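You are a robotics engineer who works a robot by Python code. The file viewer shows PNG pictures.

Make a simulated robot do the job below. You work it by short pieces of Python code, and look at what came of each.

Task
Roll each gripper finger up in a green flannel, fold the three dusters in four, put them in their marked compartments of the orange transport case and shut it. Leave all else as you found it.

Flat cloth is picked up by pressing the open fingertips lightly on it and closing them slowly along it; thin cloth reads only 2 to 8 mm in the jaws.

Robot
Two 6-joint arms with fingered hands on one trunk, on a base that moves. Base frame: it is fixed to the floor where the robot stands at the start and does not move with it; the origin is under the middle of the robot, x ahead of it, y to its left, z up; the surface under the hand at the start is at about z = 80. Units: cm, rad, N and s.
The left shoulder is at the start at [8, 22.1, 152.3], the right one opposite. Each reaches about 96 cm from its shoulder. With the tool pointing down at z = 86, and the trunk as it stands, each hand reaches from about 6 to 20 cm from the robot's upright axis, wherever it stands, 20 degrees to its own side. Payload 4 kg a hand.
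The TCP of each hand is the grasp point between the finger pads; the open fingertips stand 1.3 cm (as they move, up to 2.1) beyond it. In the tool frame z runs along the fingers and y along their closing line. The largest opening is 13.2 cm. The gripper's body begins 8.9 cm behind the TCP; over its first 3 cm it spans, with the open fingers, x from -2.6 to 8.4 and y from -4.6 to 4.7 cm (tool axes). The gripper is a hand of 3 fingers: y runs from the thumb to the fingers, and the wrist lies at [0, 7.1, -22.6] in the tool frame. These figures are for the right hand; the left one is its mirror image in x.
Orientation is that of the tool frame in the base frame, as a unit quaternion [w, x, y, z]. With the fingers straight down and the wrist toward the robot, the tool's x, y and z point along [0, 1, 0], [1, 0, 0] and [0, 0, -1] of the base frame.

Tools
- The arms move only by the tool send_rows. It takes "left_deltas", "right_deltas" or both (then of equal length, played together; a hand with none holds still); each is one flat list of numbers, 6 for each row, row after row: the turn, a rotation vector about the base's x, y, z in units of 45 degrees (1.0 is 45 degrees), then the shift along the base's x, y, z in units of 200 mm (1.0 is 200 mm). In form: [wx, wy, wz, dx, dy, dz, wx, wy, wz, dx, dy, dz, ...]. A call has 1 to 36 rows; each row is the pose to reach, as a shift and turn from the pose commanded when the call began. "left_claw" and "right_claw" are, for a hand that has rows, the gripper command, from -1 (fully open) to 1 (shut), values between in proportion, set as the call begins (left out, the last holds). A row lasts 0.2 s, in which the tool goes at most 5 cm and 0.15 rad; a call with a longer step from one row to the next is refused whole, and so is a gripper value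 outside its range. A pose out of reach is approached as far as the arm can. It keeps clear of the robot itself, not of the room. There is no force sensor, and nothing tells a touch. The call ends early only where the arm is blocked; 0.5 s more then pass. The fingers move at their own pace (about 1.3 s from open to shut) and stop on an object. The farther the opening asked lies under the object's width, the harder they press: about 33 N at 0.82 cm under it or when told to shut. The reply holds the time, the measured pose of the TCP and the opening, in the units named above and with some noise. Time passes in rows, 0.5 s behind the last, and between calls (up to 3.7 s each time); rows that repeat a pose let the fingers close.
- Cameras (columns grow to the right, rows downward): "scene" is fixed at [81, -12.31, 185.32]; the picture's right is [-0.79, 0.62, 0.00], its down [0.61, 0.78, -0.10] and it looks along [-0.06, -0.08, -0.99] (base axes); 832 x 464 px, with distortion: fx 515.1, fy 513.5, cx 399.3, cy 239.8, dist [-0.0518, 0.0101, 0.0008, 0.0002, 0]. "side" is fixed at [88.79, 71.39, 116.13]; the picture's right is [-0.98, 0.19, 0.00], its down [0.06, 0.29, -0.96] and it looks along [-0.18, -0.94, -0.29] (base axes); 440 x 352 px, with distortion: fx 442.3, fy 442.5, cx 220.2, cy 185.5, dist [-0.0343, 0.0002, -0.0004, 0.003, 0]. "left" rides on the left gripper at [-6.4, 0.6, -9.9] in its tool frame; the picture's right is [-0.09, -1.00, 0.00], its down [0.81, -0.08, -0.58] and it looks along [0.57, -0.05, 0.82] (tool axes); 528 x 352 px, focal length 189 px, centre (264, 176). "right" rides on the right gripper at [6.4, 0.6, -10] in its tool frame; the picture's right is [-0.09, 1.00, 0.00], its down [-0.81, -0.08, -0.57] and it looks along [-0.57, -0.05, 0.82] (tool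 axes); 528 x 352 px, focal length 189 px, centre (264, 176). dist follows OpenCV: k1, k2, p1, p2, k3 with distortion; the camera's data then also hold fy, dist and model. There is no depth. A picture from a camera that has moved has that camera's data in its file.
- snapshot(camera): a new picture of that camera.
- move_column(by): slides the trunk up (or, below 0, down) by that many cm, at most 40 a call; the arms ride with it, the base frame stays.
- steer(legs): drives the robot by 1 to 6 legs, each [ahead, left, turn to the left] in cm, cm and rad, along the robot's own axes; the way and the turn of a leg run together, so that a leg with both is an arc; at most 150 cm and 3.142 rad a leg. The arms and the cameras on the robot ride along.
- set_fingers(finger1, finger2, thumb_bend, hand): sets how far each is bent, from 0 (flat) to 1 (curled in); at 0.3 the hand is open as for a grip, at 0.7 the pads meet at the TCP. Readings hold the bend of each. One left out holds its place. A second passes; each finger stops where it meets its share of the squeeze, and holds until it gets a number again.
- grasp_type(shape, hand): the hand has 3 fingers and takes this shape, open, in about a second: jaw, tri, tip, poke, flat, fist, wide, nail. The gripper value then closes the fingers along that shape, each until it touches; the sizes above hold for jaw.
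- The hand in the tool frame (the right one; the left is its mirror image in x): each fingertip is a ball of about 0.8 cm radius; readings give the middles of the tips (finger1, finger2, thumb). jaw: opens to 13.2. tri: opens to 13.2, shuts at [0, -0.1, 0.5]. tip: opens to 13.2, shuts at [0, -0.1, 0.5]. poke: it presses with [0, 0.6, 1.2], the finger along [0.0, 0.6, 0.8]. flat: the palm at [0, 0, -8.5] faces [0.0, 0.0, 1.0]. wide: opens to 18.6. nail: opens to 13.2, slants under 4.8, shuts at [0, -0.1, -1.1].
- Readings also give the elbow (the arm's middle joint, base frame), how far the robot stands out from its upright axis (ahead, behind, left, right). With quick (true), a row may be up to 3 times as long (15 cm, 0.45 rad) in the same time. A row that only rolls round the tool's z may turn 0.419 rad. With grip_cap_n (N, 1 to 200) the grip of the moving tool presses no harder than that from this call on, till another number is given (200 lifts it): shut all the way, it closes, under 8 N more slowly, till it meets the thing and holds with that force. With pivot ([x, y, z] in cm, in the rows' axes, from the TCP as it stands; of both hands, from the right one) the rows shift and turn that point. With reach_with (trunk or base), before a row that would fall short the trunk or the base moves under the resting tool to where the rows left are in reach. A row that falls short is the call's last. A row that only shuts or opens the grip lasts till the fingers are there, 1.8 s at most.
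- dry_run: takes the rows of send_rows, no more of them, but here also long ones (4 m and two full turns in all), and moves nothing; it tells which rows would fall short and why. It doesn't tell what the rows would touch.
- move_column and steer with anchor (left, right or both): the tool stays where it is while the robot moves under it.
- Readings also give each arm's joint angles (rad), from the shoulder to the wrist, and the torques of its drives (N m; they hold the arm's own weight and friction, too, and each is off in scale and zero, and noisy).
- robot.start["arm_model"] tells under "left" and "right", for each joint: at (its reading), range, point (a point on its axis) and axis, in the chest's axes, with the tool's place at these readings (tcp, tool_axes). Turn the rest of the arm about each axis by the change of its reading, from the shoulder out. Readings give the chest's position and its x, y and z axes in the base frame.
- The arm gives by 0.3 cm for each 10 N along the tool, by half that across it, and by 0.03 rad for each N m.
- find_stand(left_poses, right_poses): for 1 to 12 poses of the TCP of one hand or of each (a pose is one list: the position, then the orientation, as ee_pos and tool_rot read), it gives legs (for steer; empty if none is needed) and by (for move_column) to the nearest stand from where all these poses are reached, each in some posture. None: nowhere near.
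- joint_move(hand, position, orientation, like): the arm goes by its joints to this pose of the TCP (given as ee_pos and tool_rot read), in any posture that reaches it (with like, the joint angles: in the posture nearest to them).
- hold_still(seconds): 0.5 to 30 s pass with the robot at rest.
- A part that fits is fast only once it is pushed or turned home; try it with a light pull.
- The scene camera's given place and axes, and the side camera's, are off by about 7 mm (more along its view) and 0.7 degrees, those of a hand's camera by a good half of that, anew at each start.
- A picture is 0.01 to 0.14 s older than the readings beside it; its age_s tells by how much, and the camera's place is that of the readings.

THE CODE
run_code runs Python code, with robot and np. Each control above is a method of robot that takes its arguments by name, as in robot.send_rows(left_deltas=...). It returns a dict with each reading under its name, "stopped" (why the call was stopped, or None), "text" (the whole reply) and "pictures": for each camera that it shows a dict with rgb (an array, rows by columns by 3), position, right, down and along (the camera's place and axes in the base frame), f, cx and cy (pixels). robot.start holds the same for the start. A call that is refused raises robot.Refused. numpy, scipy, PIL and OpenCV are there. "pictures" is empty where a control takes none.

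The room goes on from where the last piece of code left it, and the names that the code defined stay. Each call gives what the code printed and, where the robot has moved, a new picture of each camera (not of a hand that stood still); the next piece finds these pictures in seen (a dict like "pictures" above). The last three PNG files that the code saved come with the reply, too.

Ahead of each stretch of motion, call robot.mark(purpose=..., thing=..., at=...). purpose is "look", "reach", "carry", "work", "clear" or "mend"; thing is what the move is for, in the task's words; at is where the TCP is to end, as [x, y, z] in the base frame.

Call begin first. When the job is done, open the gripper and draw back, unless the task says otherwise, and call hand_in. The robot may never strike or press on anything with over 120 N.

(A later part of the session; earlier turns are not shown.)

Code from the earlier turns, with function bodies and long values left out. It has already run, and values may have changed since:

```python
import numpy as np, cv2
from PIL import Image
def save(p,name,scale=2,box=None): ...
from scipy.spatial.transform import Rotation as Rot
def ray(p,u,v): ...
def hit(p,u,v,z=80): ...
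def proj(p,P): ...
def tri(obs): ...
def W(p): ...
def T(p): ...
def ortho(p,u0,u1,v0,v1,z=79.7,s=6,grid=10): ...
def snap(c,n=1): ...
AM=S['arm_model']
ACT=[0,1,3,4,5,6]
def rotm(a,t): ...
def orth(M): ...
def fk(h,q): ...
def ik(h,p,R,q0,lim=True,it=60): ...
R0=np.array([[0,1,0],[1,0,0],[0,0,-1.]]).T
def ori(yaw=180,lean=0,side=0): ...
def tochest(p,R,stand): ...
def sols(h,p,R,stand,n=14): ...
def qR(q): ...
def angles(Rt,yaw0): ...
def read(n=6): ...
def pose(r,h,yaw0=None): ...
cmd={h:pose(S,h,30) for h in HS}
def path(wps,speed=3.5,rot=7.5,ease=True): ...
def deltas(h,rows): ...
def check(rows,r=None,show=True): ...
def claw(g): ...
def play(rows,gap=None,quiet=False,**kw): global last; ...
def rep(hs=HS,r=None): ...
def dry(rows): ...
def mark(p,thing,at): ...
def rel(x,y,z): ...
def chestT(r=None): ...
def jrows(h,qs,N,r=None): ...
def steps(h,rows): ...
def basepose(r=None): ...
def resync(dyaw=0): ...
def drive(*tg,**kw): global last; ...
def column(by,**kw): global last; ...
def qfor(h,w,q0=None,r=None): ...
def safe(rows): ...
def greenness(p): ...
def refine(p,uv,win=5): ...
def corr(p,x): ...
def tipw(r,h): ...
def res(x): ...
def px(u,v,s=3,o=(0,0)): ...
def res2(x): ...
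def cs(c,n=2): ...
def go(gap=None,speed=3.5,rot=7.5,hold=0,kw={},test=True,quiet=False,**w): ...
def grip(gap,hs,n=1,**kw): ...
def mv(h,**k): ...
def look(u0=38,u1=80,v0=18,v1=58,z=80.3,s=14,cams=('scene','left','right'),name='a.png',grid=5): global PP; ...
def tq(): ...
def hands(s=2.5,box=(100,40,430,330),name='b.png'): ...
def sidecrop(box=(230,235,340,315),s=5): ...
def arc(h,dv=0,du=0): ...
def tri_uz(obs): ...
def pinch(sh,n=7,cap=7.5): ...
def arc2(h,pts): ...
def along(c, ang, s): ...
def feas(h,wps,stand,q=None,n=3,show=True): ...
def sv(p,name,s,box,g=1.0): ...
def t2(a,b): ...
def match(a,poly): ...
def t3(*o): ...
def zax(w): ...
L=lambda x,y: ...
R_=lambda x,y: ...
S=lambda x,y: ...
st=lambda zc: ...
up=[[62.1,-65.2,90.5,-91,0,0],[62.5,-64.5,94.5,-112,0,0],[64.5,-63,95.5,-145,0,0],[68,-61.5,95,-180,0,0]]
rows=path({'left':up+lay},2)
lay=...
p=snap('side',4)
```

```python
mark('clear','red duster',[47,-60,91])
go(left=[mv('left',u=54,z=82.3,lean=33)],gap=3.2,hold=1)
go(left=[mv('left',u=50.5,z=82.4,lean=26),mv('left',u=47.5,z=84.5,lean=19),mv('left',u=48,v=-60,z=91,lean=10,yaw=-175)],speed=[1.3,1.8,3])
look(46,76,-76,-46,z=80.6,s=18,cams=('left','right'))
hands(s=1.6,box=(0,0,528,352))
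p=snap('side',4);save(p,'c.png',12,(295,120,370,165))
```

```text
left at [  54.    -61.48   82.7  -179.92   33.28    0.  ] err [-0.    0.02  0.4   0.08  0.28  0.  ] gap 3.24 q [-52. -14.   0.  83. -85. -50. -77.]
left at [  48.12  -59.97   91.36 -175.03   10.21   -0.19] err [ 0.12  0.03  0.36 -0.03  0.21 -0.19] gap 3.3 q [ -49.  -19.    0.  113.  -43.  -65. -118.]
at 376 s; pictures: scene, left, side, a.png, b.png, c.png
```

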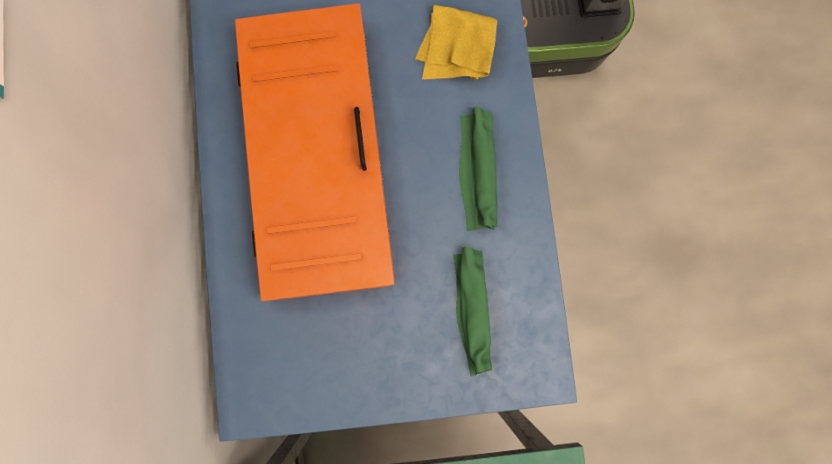

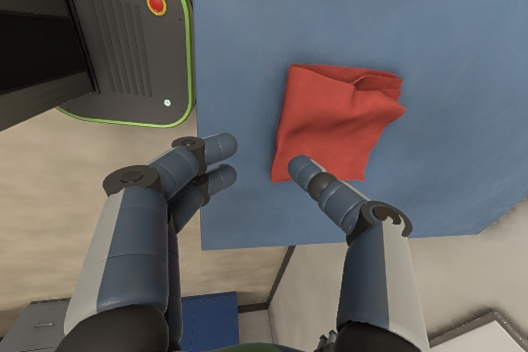

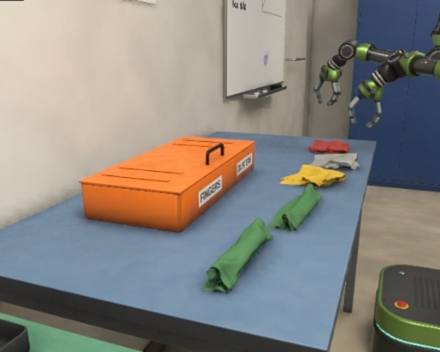

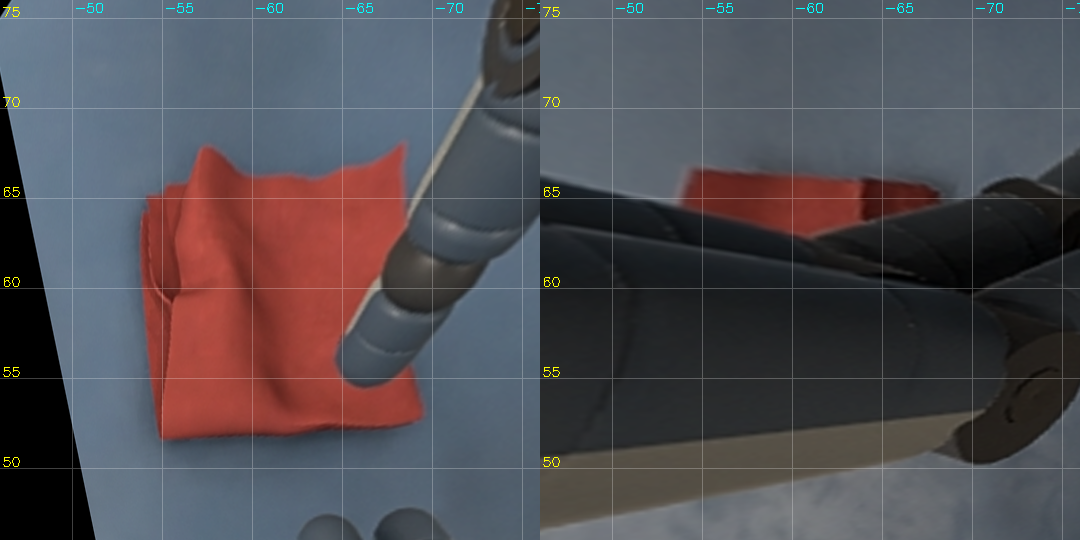

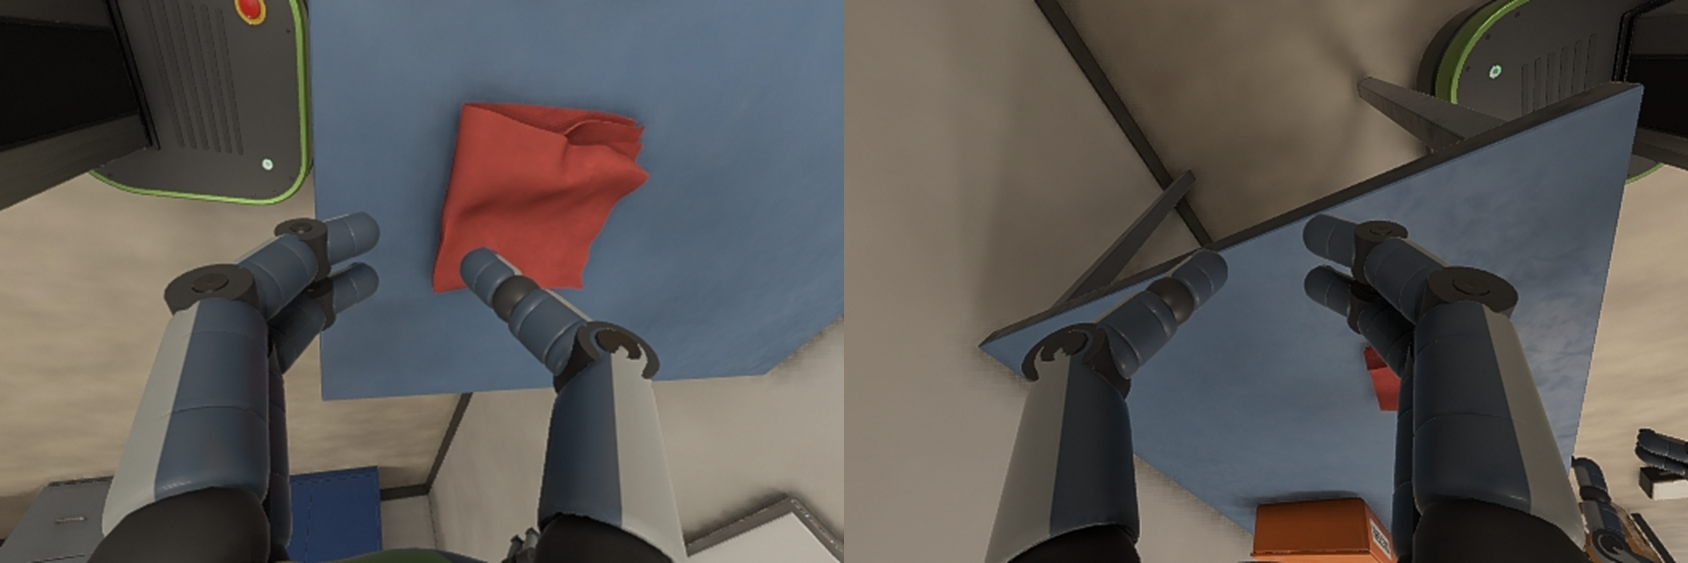

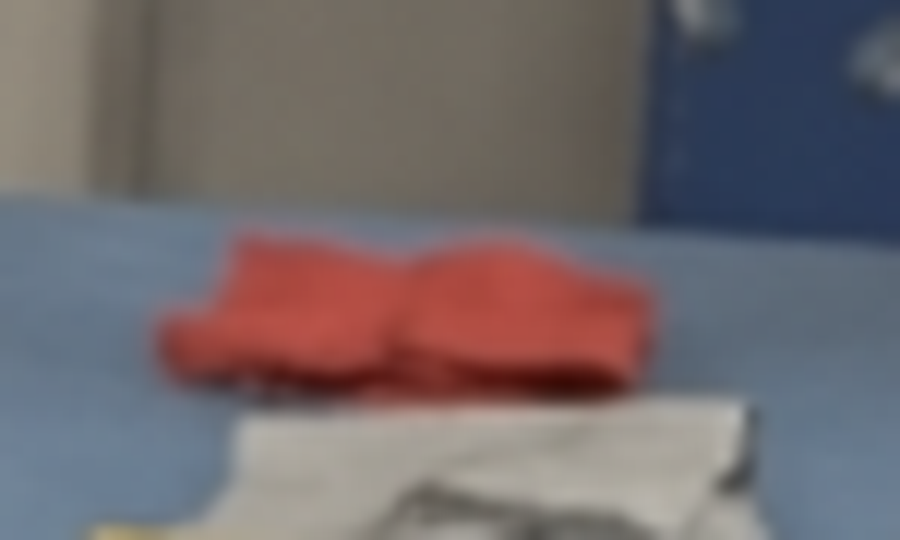

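```python
def dec(R,y0):
    e=Rot.from_matrix(R@R0.T).as_euler('XYZ',degrees=True);y=e[2]+360*round((y0-e[2])/360)
    return [y,-e[1],-e[0]]
def tilt(yaw,t):   # lean t toward the fingers' side
    return dec(rotm([0,0,1],np.radians(yaw+180))@ori(180,t,0),yaw)
print(tilt(-109.4,28),np.abs(ori(*tilt(-109.4,28))-rotm([0,0,1],np.radians(70.6))@ori(180,28,0)).max())
def hinge(v):return np.array([101.3+(21.5-v)*0.8/33.5,v,88.7])
def onlid(v,r,n,th):  # r from hinge along lid, n above the hinge plane
    a=np.radians(th);return hinge(v)+np.array([-r*np.cos(a)+n*np.sin(a),0,r*np.sin(a)+n*np.cos(a)])
OPS={}
for h,s in (('left',-1),('right',1)):
    OPS['handle',h]=[[*onlid(4.5,22.4,4.1,th),s*180+1.35,45-th,0] for th in (0,18,35)]
    OPS['edge',h]=[[*onlid(-16 if s>0 else 22,23.5,0.2,th),s*180+1.35,l,0] for th,l in ((35,55),(70,25),(105,5))]
    OPS['place',h]=[[89,1,103,s*90,0,-10],[89,1,92.5,s*90,0,-15],[89,-9,83.2,s*90,0,-35],[89,-12,86,s*90,0,-25]]
    OPS['placeA',h]=[[97,-10,103,s*180,35,0],[98.5,-10,92.5,s*180,35,0],[87,-10,83,s*180,20,0]]
    OPS['yellow',h]=[[55.5,-23.7,z,*(tilt(-109.4,t) if s<0 else tilt(70.6,-t))] for z,t in ((82,28),(96,10))]
    OPS['grey',h]=[[54,-46,z,s*90,0,-t] for z,t in ((82,28),(96,10))]
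    OPS['red',h]=[[53,-61.5,z,s*180,t,0] for z,t in ((82,28),(96,20))]
Q0=[np.radians(x) for x in ([-15,5,0,95,-15,-65,-150],[-10,15,0,70,-35,-95,-75])]
def margin(h,wps,stand):
    best=-9
    rg=np.array(AM[h]['range'])
    for q in Q0:
        m=99
        for w in wps:
            pc,Rc=tochest(w[:3],ori(*w[3:]),stand);q,e=ik(h,pc,Rc,q,it=40)
            if e>0.1:m=-9;break
            mm=np.degrees(np.minimum(q-rg[:,0],rg[:,1]-q));mm[3]=min(np.degrees(q[3])-25,147-np.degrees(q[3]));m=min(m,mm[ACT].min())
        best=max(best,m)
        if best>0:break
    return best
import time;t0=time.time()
for bu in (12,20,27):
  for bv in (-45,-35,-25,-15):
    for zc in (134,142,150):
        r={k:margin(k[1],w,(bu,bv,0,zc)) for k,w in OPS.items()}
        print(bu,bv,zc,' '.join('%s%s:%d'%(k[0],k[1][0].upper(),m) for k,m in r.items() if m>0))
print(time.time()-t0)
```

```text
[np.float64(-107.27229433644972), np.float64(8.971329160176973), np.float64(-26.634698027866353)] 3.885780586188048e-16
12 -45 134 redL:26
12 -45 142 yellowL:7 redL:34 redR:10
12 -45 150 yellowL:16 redL:33 redR:19
12 -35 134 redL:27
12 -35 142 redL:29
12 -35 150 yellowL:5 redR:3
12 -25 134 placeAL:1 redL:12
12 -25 142 placeAL:6
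12 -25 150 greyR:5
12 -15 134 placeAL:16 handleR:20 placeAR:7
12 -15 142 placeAL:2 handleR:10 greyR:2
12 -15 150 greyR:14
20 -45 134 placeL:5 redL:18
20 -45 142 yellowL:3 redL:25 redR:3
20 -45 150 yellowL:12 redL:28 redR:16
20 -35 134 redL:19
20 -35 142 redL:26
20 -35 150 redL:4 redR:16
20 -25 134 placeAL:1 redL:20 handleR:15 placeAR:19
20 -25 142 placeAL:4 handleR:3
20 -25 150 placeAL:11 greyR:5
20 -15 134 placeAL:13 handleR:26 placeAR:25
20 -15 142 placeAL:21 handleR:32 placeAR:25 greyR:3
20 -15 150 placeAL:17 handleR:20 greyR:16
27 -45 134 placeL:11 redL:11
27 -45 142 placeL:14 redL:17 redR:0
27 -45 150 yellowL:7 redL:18 redR:14
27 -35 134 placeL:3 redL:13 placeAR:12
27 -35 142 placeL:1 redL:18 redR:0
27 -35 150 handleL:1 redL:8 redR:13
27 -25 134 placeAL:1 redL:17 handleR:34 edgeR:2 placeAR:35
27 -25 142 placeAL:4 handleR:25 placeAR:26
27 -25 150 placeAL:11 greyR:7 redR:18
27 -15 134 placeAL:13 handleR:26 edgeR:7 placeAR:24
27 -15 142 placeAL:20 handleR:31 edgeR:9 placeAR:34 greyR:4
27 -15 150 placeAL:32 handleR:33 edgeR:12 placeAR:27 greyR:15
50.25008201599121
at 376 s; pictures: none, as the robot has not moved
```

```python
Q0=[np.radians(x) for x in ([-15,5,0,95,-15,-65,-150],[-25,0,0,90,-70,-35,-100])]
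O2={}
O2['handleL']=('left',[[*onlid(6.5,22.4,4.1,th),-178.65,40-th,0] for th in (0,18,35)])
O2['edgeR']=('right',[[*onlid(-11,23.5,0.2,th),181.35,l,0] for th,l in ((35,50),(70,25),(105,10))])
for bu in (22,25,28):
  for bv in (-8,-4,0):
    for zc in (142,150.6):
        print(bu,bv,zc,{k:int(margin(h,w,(bu,bv,0,zc))) for k,(h,w) in O2.items()})
O3={}
for h,s in (('left',-1),('right',1)):
    O3['place',h]=[[97,-10,103,s*180,35,0],[98.5,-10,92.5,s*180,35,0],[87,-10,83,s*180,20,0]]
    O3['yellow',h]=[[52,-16.6,z,*tilt(s*180-12,t)] for z,t in ((82,28),(96,20))]
    O3['grey',h]=[[48.5,-39.5,z,s*180,t,0] for z,t in ((82,28),(96,20))]
    O3['red',h]=[[54.5,-61.5,z,s*180,t,0] for z,t in ((82,28),(96,20))]
for bu in (15,20):
  for bv in (-40,-32,-24):
    for zc in (138,144,150.6):
        r={k:margin(k[1],w,(bu,bv,0,zc)) for k,w in O3.items()}
        print(bu,bv,zc,' '.join('%s%s:%d'%(k[0],k[1][0].upper(),m) for k,m in r.items() if m>0))
```

```text
22 -8 142 {'handleL': 0, 'edgeR': 9}
22 -8 150.6 {'handleL': 2, 'edgeR': -9}
22 -4 142 {'handleL': 4, 'edgeR': 5}
22 -4 150.6 {'handleL': 7, 'edgeR': 2}
22 0 142 {'handleL': 8, 'edgeR': 0}
22 0 150.6 {'handleL': 11, 'edgeR': 3}
25 -8 142 {'handleL': 0, 'edgeR': 8}
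25 -8 150.6 {'handleL': 2, 'edgeR': 11}
25 -4 142 {'handleL': 4, 'edgeR': 4}
25 -4 150.6 {'handleL': 7, 'edgeR': 6}
25 0 142 {'handleL': 8, 'edgeR': 0}
25 0 150.6 {'handleL': 12, 'edgeR': 2}
28 -8 142 {'handleL': 1, 'edgeR': 7}
28 -8 150.6 {'handleL': 3, 'edgeR': 10}
28 -4 142 {'handleL': 5, 'edgeR': 3}
28 -4 150.6 {'handleL': 8, 'edgeR': 6}
28 0 142 {'handleL': 9, 'edgeR': 0}
28 0 150.6 {'handleL': 12, 'edgeR': 1}
15 -40 138 greyL:10 redL:28 yellowR:17 greyR:11
15 -40 144 greyL:18 redL:34 yellowR:22 greyR:19
15 -40 150.6 yellowL:20 greyL:28 redL:18 greyR:29
15 -32 138 greyL:20 redL:29 yellowR:17 greyR:3
15 -32 144 greyL:28 redL:12 yellowR:22 greyR:11
15 -32 150.6 greyL:33 yellowR:28 greyR:22 redR:16
15 -24 138 placeL:4 yellowL:3 greyL:22 yellowR:19
15 -24 144 placeL:8 yellowL:12 greyL:28 yellowR:25 greyR:7
15 -24 150.6 yellowL:23 greyL:29 yellowR:31 greyR:18 redR:27
20 -40 138 greyL:7 redL:23 yellowR:12 greyR:9
20 -40 144 greyL:16 redL:28 yellowR:17 greyR:17
20 -40 150.6 yellowL:17 greyL:26 redL:22 greyR:25
20 -32 138 greyL:18 redL:25 yellowR:12 greyR:0
20 -32 144 yellowL:5 greyL:23 redL:18 yellowR:16 greyR:9
20 -32 150.6 yellowL:11 greyL:23 yellowR:22 greyR:20 redR:19
20 -24 138 placeL:4 yellowL:0 greyL:17 placeR:12 yellowR:13
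20 -24 144 placeL:7 yellowL:9 greyL:22 yellowR:18 greyR:4
20 -24 150.6 placeL:14 yellowL:20 greyL:22 yellowR:24 greyR:16 redR:23
at 376 s; pictures: none, as the robot has not moved
```

```python
mark('reach','case handle',[73,6.5,99])
drive((12.2,-50),(26,-4))
pl=cs('left',4);pr=cs('right',4);ps=cs('side',4);pc=cs('scene',4)
sv(pl,'a.png',2.5,(0,0,528,352));sv(pr,'b.png',2.5,(0,0,528,352),0.7)
```

```text
[[-0.0430982901284211, 13.684108930862683, 0.0032586516058316084], [13.8, 46.0, 0.0]] None base [26.17 -4.28 -0.13]
left at [  61.8    -0.86   91.32 -175.12   10.21   -0.18] err [0. 0. 0. 0. 0. 0.] gap 3.3 q [ -49.  -19.    0.  113.  -43.  -65. -118.]
right at [ 79.86 -31.91  95.1  160.04   5.46  -0.02] err [0. 0. 0. 0. 0. 0.] gap 3.03 q [   4.   -1.    0.  104.  -11.  -59. -162.]
at 380 s; pictures: scene, right, left, side, a.png, b.png
```

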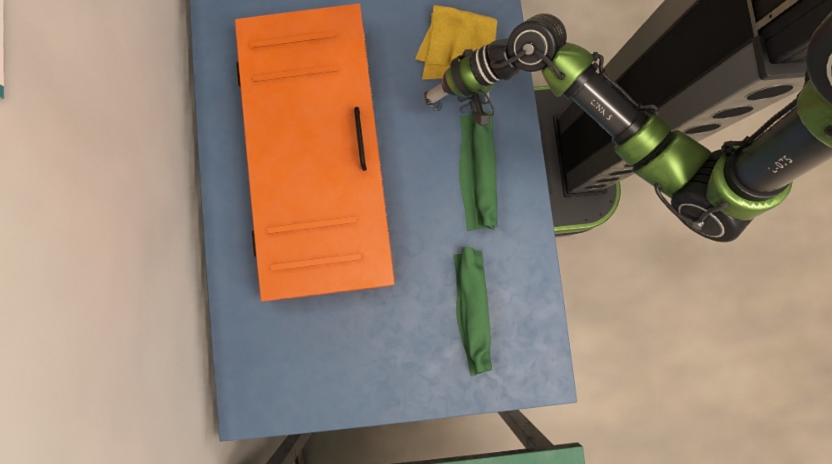

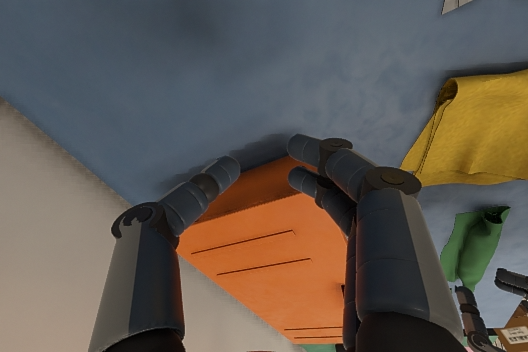

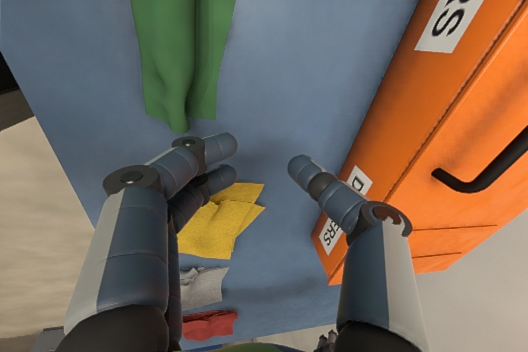

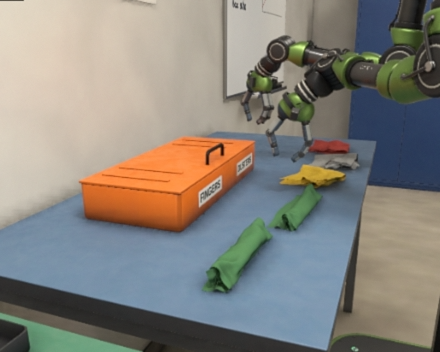

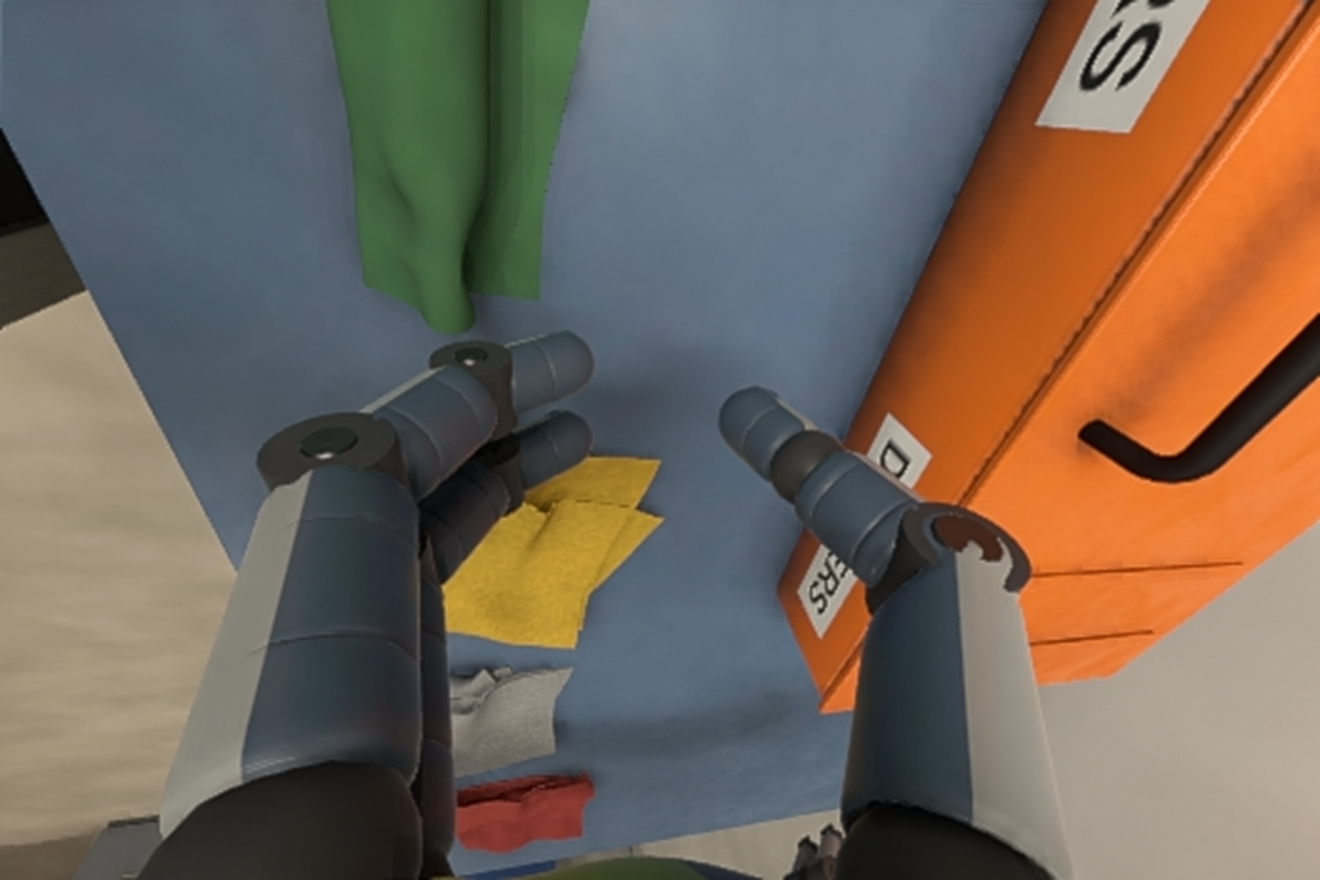

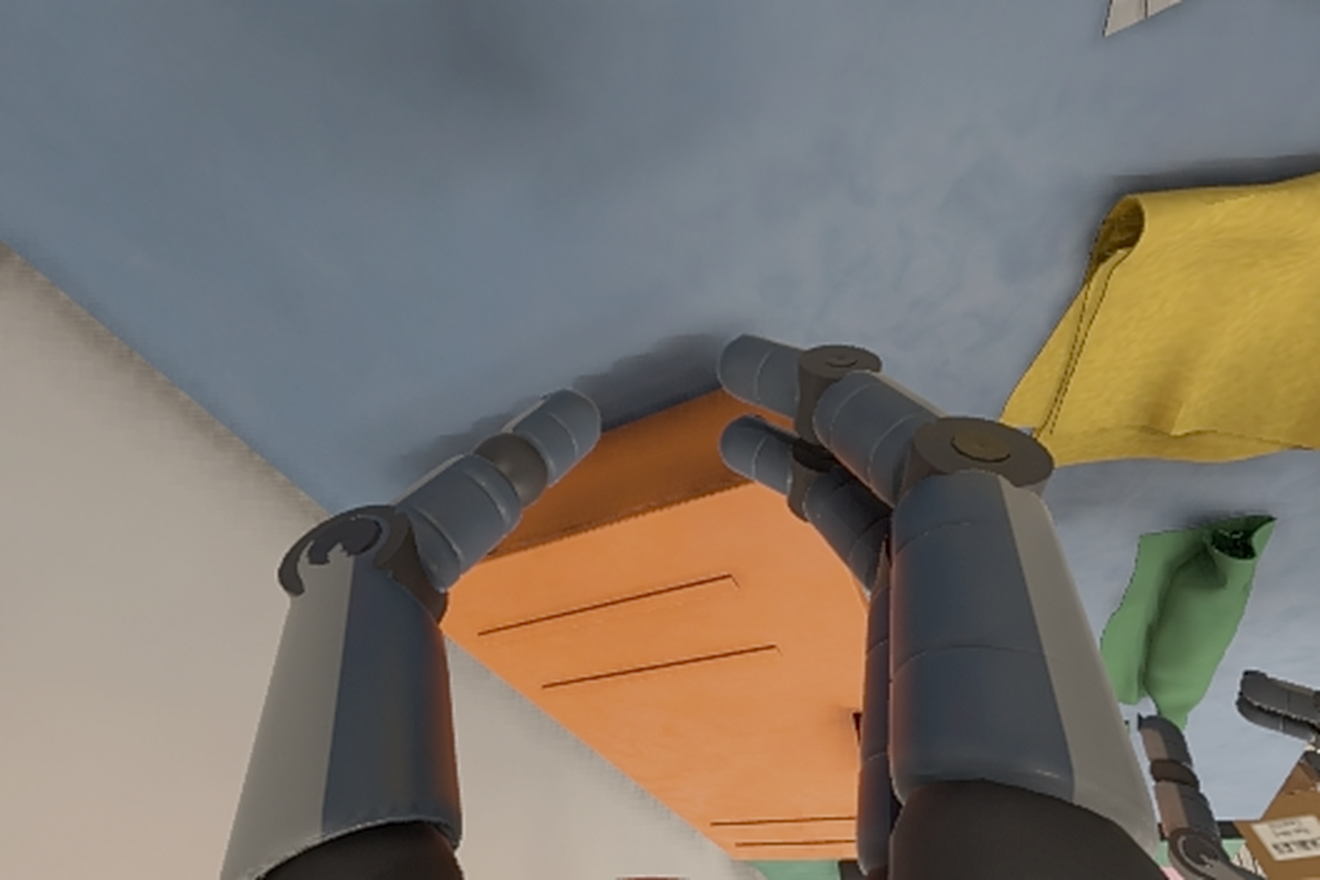

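```python
L=lambda x,y:(pl,*px(x,y,2.5,(0,0)))
print('post base',T(hit(*L(1090,432),89.1)))
sv(pc,'a.png',10,(335,95,395,180));sv(ps,'b.png',14,(195,132,240,175))
def draw(p,pts,name,s,box,g=1):
    sv(p,name,s,box,g);im=np.array(Image.open(name))
    for X in pts:
        q=proj(p,np.array([W(np.array(X,float))]))[0];cv2.circle(im,(int((q[0]-box[0]+.5)*s),int((q[1]-box[1]+.5)*s)),4,(0,255,255),-1)
    Image.fromarray(im).save(name)
pts=[onlid(v,22.4,4.1,0) for v in (0.3,2,4.5,6.5,9)]+[onlid(v,25.2,0.4,0) for v in (-23.5,-11,0,10,31.8)]+[onlid(-1.2,22.4,0.4,0),onlid(10.3,22.4,0.4,0)]
draw(pl,pts,'c.png',5,(300,100,528,300));draw(pc,pts,'a.png',10,(335,95,395,180));draw(ps,pts,'b.png',14,(195,132,240,175))
sv(pl,'d.png',14,(170,255,245,345),0.9)
```

```text
post base [80.31 -1.95 89.1 ]
at 380 s; pictures: a.png, b.png, d.png
```

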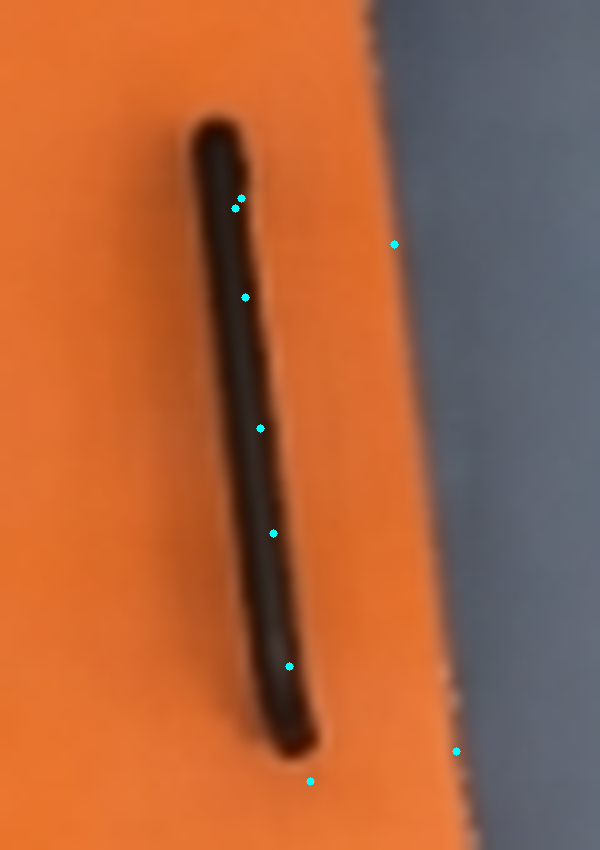

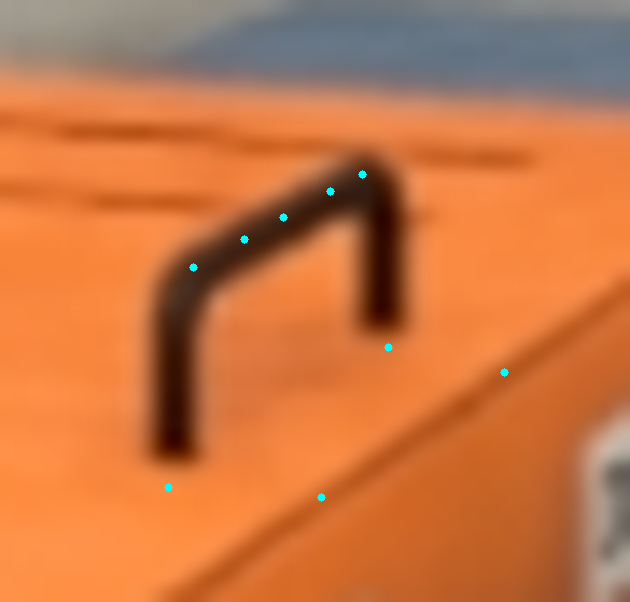

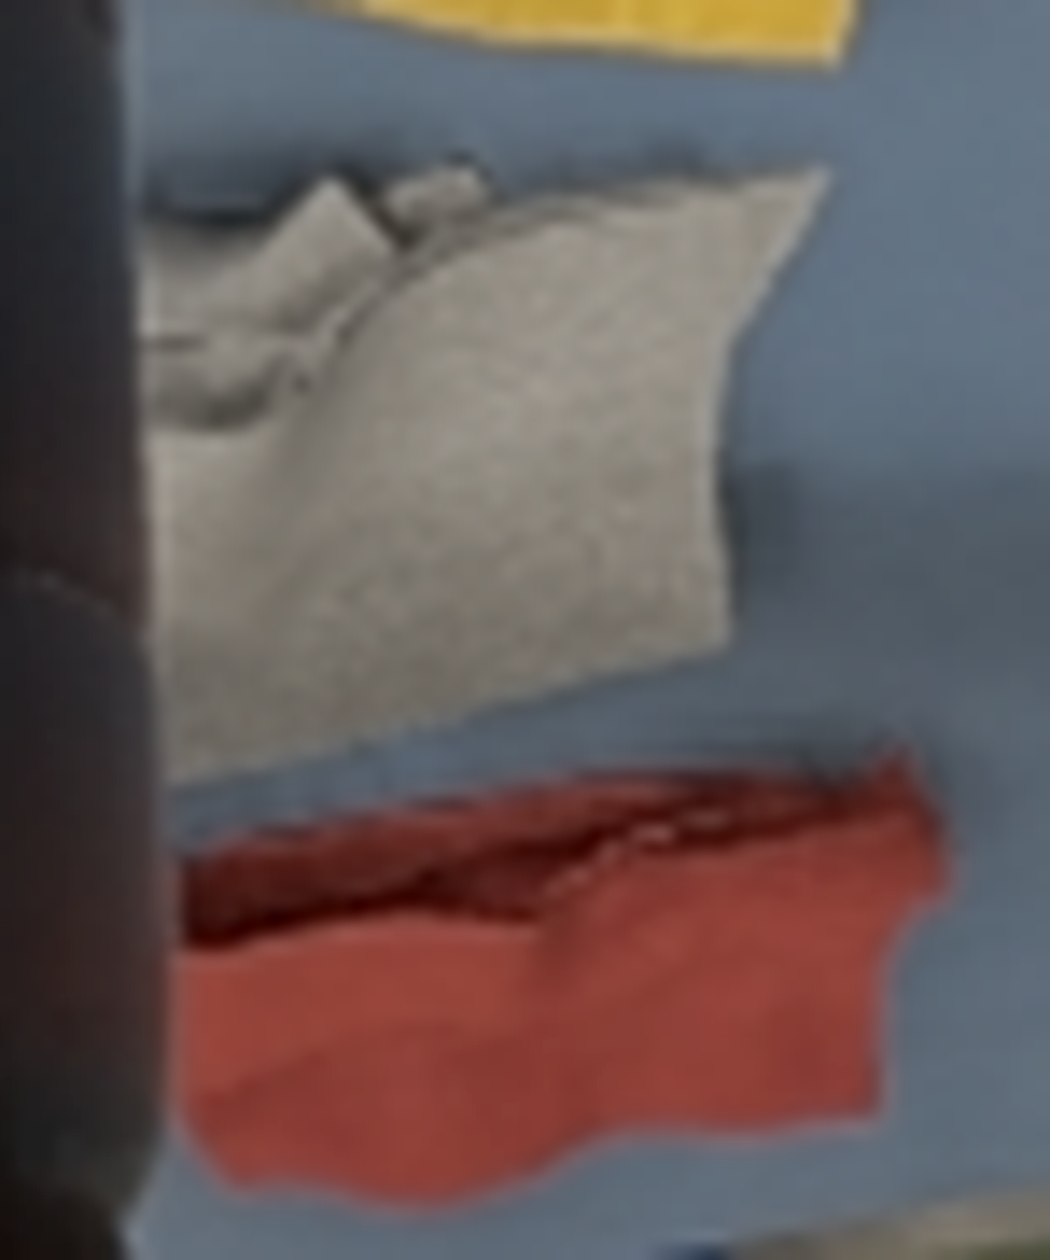

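```python
def hgrip(th,lean,d=0.9,v=6.0):
    w=np.array([*onlid(v,22.05,4.2,th),-178.65,lean,0.]);w[:3]+=d*zax(w);return w
pre=hgrip(0,22,-3.5)
go(left=[[69,3.5,96,-177,18,0],pre],right=[[72,-28,100,172,28,0],[67,-14,103,181,50,0]],gap={'left':2.7,'right':3.0},speed=3)
pl=cs('left',4);pr=cs('right',4)
pts=[onlid(v,22.05,4.2,0) for v in (-0.5,2,4.5,6.0,8.5)]+[onlid(v,25.2,0.8,0) for v in (-23.5,-11,0,10,31.8)]
draw(pl,pts,'a.png',3,(80,0,480,352));draw(pr,pts,'b.png',3,(80,0,480,352),0.7)
```

```text
left at [  78.46    5.97   95.93 -178.28   22.13   -0.38] err [ 0.15 -0.03 -0.22  0.37  0.13 -0.38] gap 2.71 q [ -22.  -10.    0.  108.  -32.  -43. -144.]
right at [ 66.88 -13.54 103.1  180.74  49.87   0.14] err [-0.12  0.46  0.1  -0.26 -0.13  0.14] gap 3.03 q [-49. -33.   0. 121. -91. -49. -88.]
at 384 s; pictures: scene, right, left, side, a.png, b.png
```

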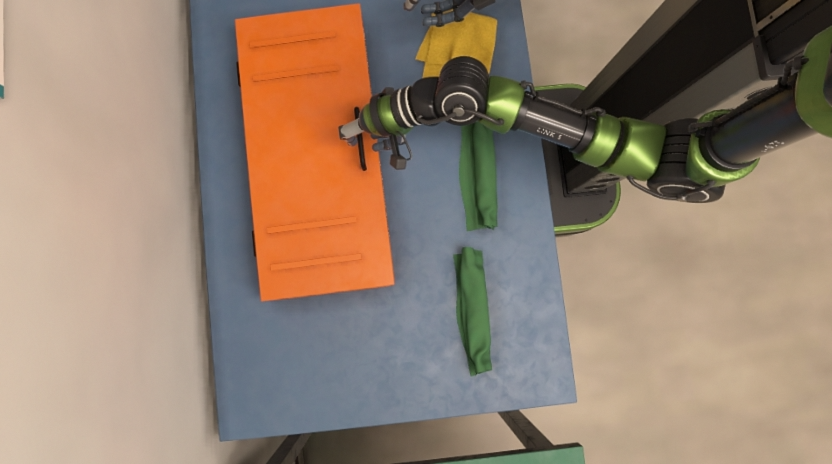

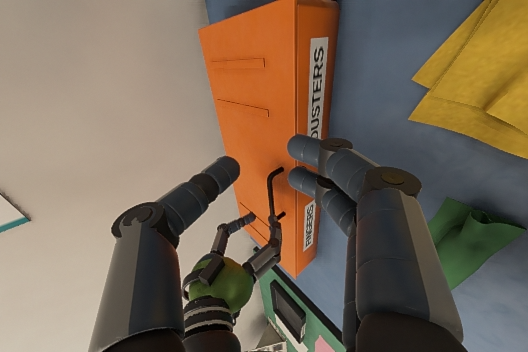

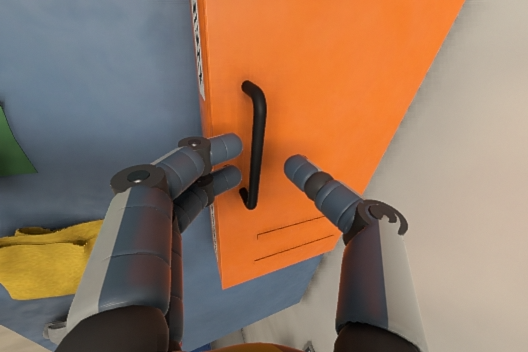

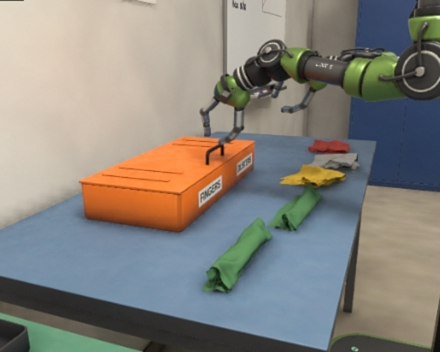

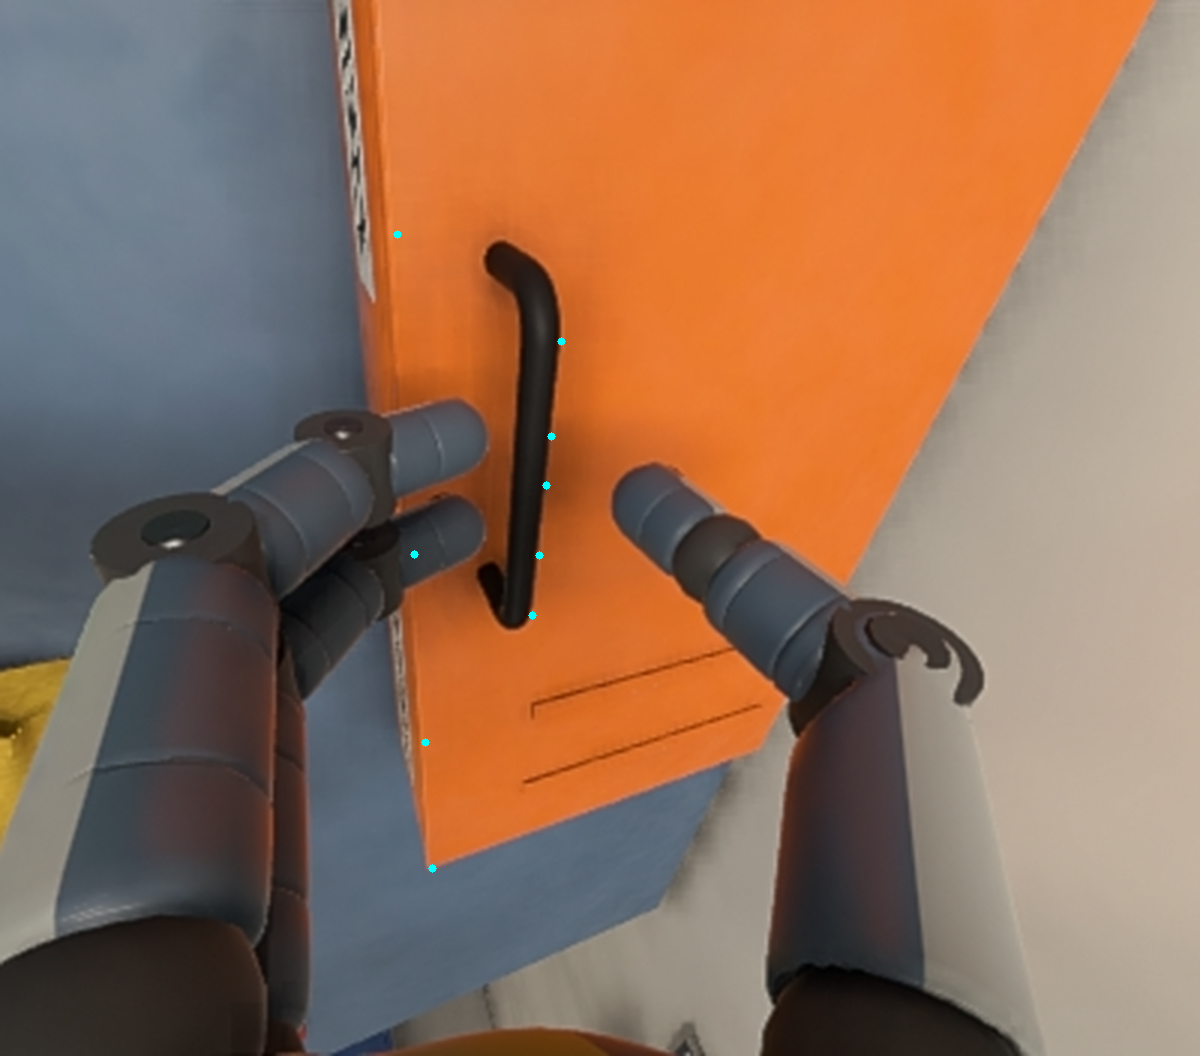

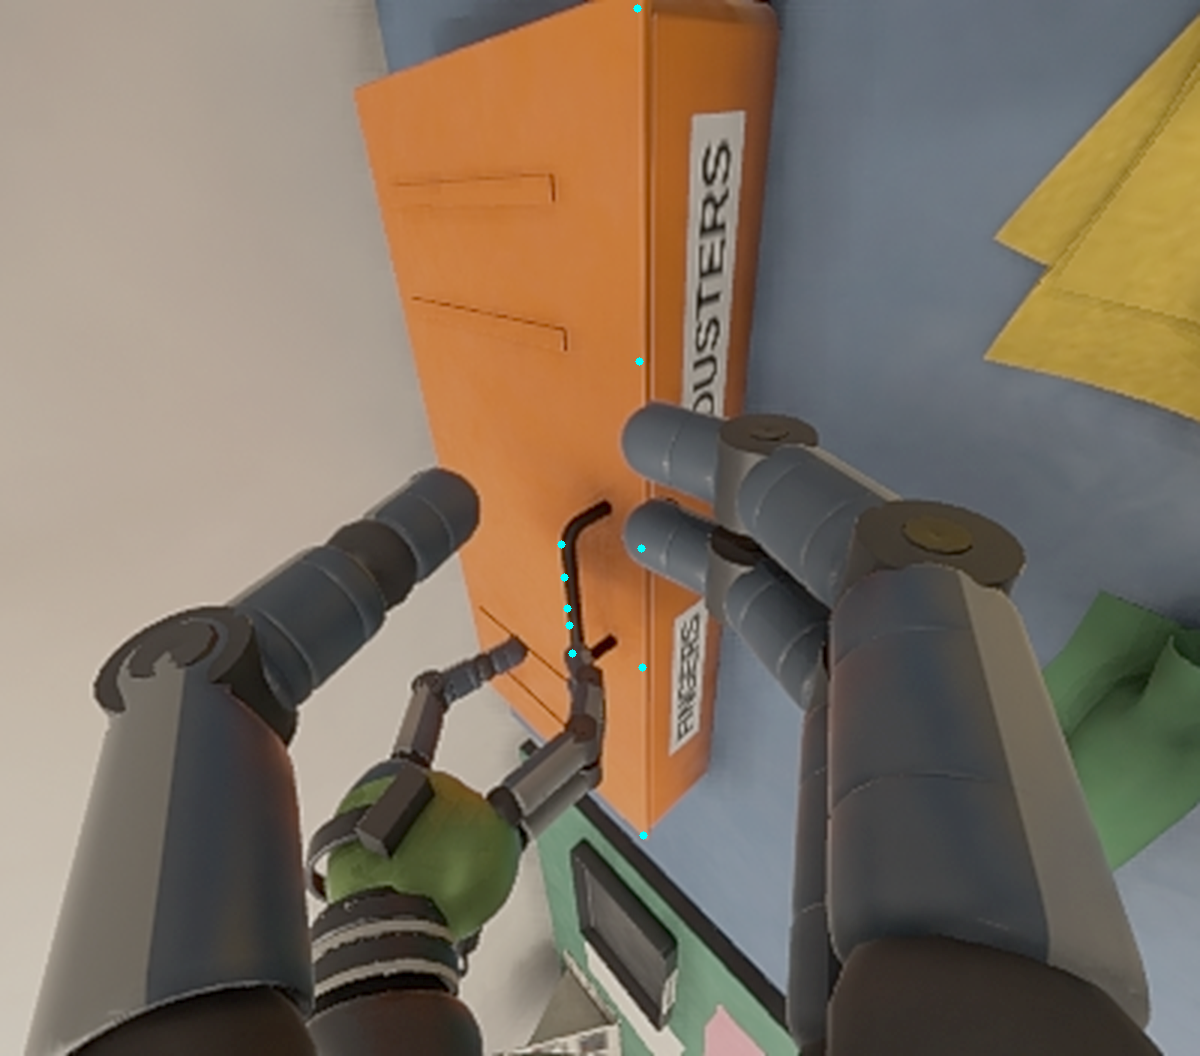

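```python
def hgrip(th,lean,d=0.85,v=6.0):
    w=np.array([*onlid(v,22.5,4.05,th),-178.65,lean,0.]);w[:3]+=d*zax(w);return w
off=np.array([-0.12,0,0.15,0,0,0])
mark('reach','case handle',hgrip(0,22))
go(left=[hgrip(0,22,-1.2)+off,hgrip(0,22)+off],speed=[1.5,1]);tq()
grip(0,['left'],n=3,grip_cap_n=20);tq()
mark('work','case lid: open',hgrip(36,5))
go(left=[hgrip(th,22-th*0.47)+off for th in (2,5,9)],speed=0.9);tq()
hands(s=1.6,box=(0,0,528,352));ps=cs('side',4);sv(ps,'c.png',5,(70,90,280,240))
```

```text
left at [  79.59    5.9    92.14 -178.7    22.04   -0.09] err [ 0.22 -0.1   0.03 -0.05  0.04 -0.09] gap 2.71 q [ -21.   -8.    0.  100.  -34.  -37. -140.]
tq [ 1.11  4.43  0.49 12.12  0.02  0.96  0.17] [-1.14 -1.09 -0.42  5.05 -0.79 -0.07  0.1 ]
tips [-1.2   2.15  0.58  1.12  2.07  0.56 -0.01 -2.28  0.38] [ 1.22  2.35  0.55 -1.22  2.2   0.46  0.   -2.41  0.34]
left at [  79.75    6.08   91.76 -178.75   21.92   -0.14] err [ 0.39  0.08 -0.35 -0.1  -0.08 -0.14] gap 0.15 q [ -21.   -8.    0.  100.  -34.  -36. -140.]
tq [ 0.59  2.9   0.16 14.97  0.02  0.54  0.32] [-1.47 -1.56 -0.42  5.32 -0.88 -0.18  0.13]
tips [-1.18  0.39  0.42  1.19  0.37  0.42  0.   -0.73  0.14] [ 1.22  2.35  0.55 -1.22  2.2   0.46  0.   -2.41  0.34]
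left at [  80.51    6.02   95.15 -178.89   17.86   -0.18] err [ 0.29  0.02 -0.41 -0.24  0.09 -0.18] gap 0.1 q [ -20.   -5.    0.  104.  -25.  -46. -150.]
tq [ 0.32  4.52 -0.17 15.5   0.12  0.32  0.19] [-0.89 -1.   -0.44  4.86 -0.77 -0.09  0.09]
tips [-1.23  0.26  0.39  1.2   0.36  0.47  0.   -0.73  0.14] [ 1.22  2.35  0.55 -1.22  2.2   0.46  0.   -2.41  0.34]
at 388 s; pictures: scene, left, side, b.png, c.png
```

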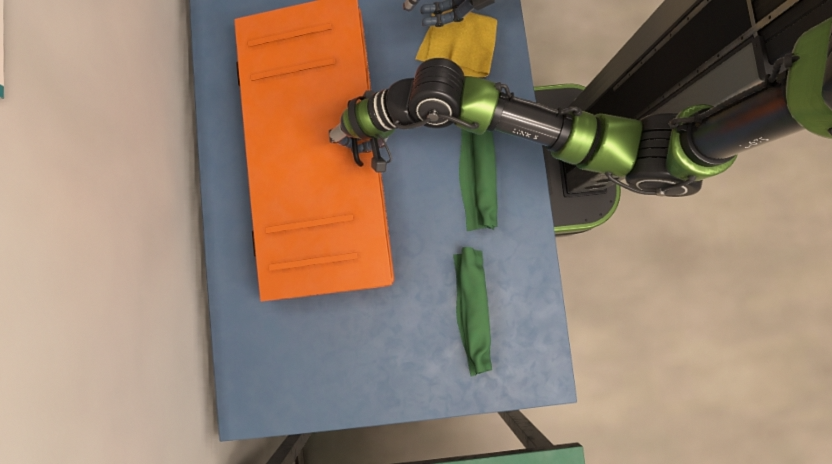

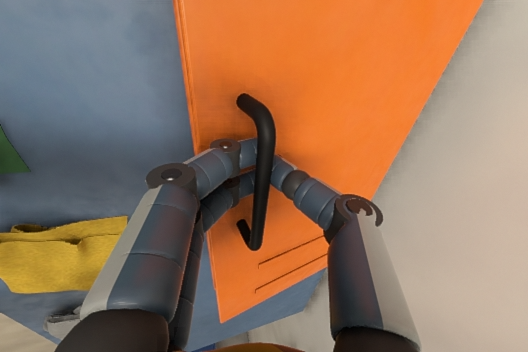

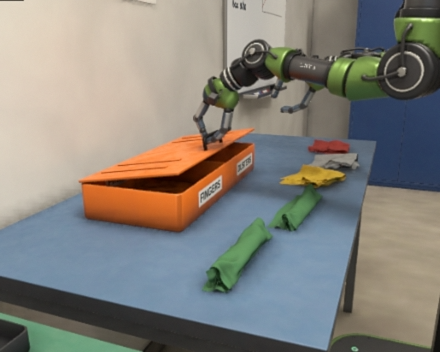

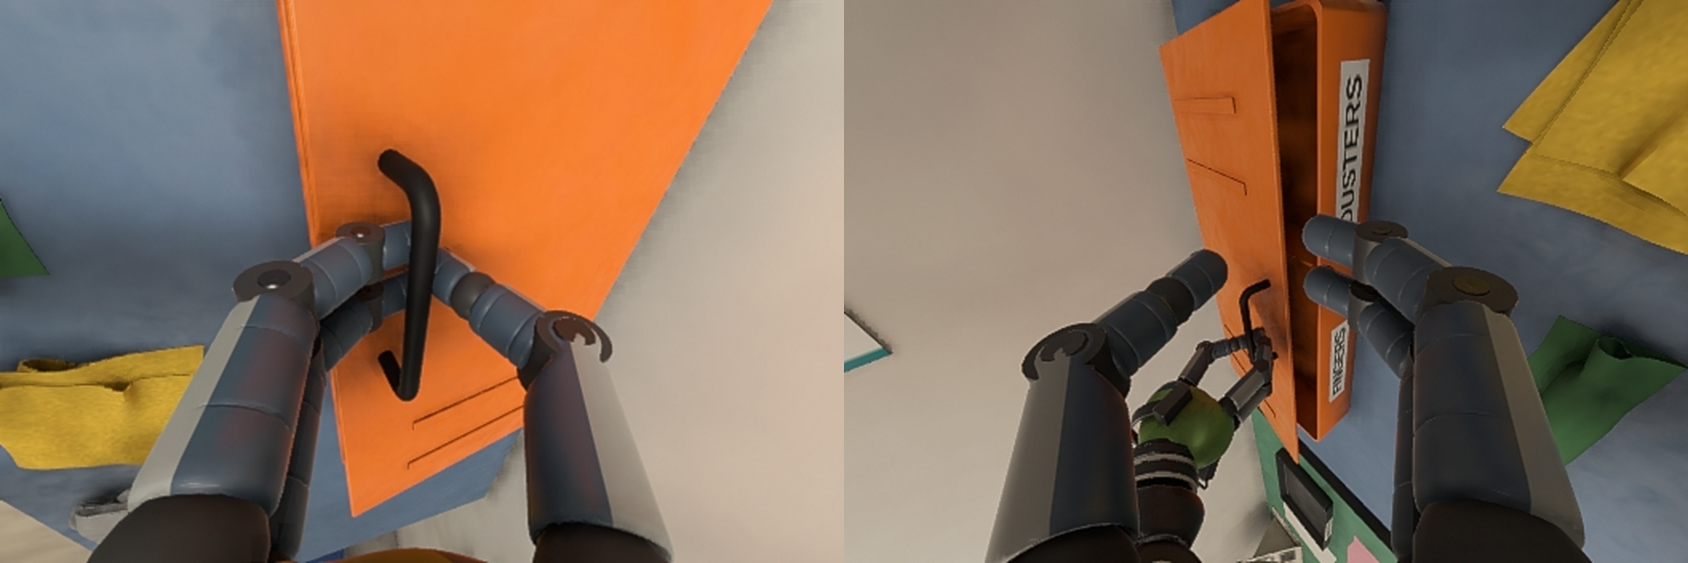

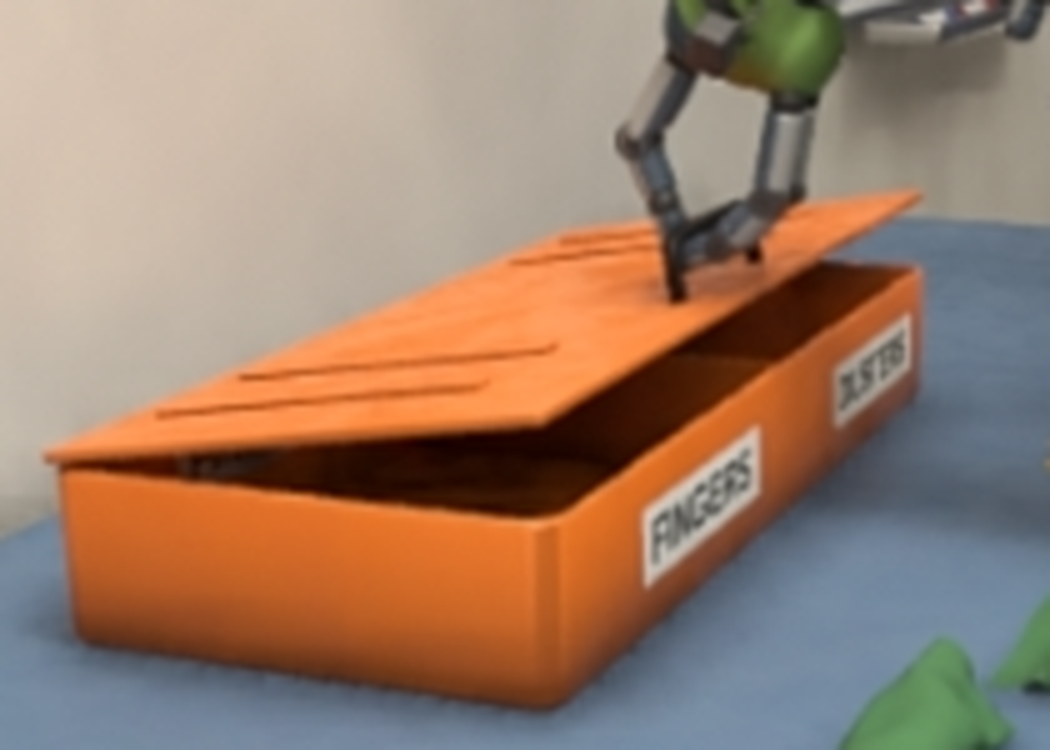

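```python
def egrip(th,lean,r=23.3,n=0.45,v=-11.4):
    return np.array([*onlid(v,r,n,th),181.35,lean,0.])
ths=(15,22,29,36)
wl=[hgrip(th,22-th*0.47)+off for th in ths]
e=egrip(36,52,30);wr=[cmd['right']+(e-cmd['right'])*f for f in (0.2,0.45,0.72,1)]
go(left=wl,right=wr,speed=2.2);tq()
pl=cs('left',4);pr=cs('right',4);ps=cs('side',4)
pts=[onlid(v,25.35,0.45,36) for v in (-23.5,-16,-11,-6,10,31.8)]
draw(pr,pts,'a.png',3,(80,0,480,352),0.7);draw(ps,pts,'b.png',5,(70,50,300,240))
```

```text
left at [  86.06    6.23  103.86 -178.81    4.93   -0.21] err [ 0.25  0.23 -0.65 -0.16 -0.15 -0.21] gap 0.0 q [ -16.   12.    0.  103.  -12.  -72. -164.]
right at [ 78.06 -11.06 106.7  181.45  51.66  -0.08] err [-0.02  0.34  0.    0.1  -0.34 -0.08] gap 3.03 q [ -35.  -18.    0.  117.  -80.  -34. -104.]
tq [ 0.52 11.62  0.21 16.26  0.28  0.84  0.31] [-0.54  3.46 -0.35  5.68 -0.56  0.23  0.11]
tips [-1.21  0.26  0.29  1.17  0.33  0.28  0.01 -0.47  0.12] [ 1.22  2.35  0.55 -1.22  2.2   0.46  0.   -2.41  0.34]
at 391 s; pictures: scene, right, left, side, a.png, b.png
```

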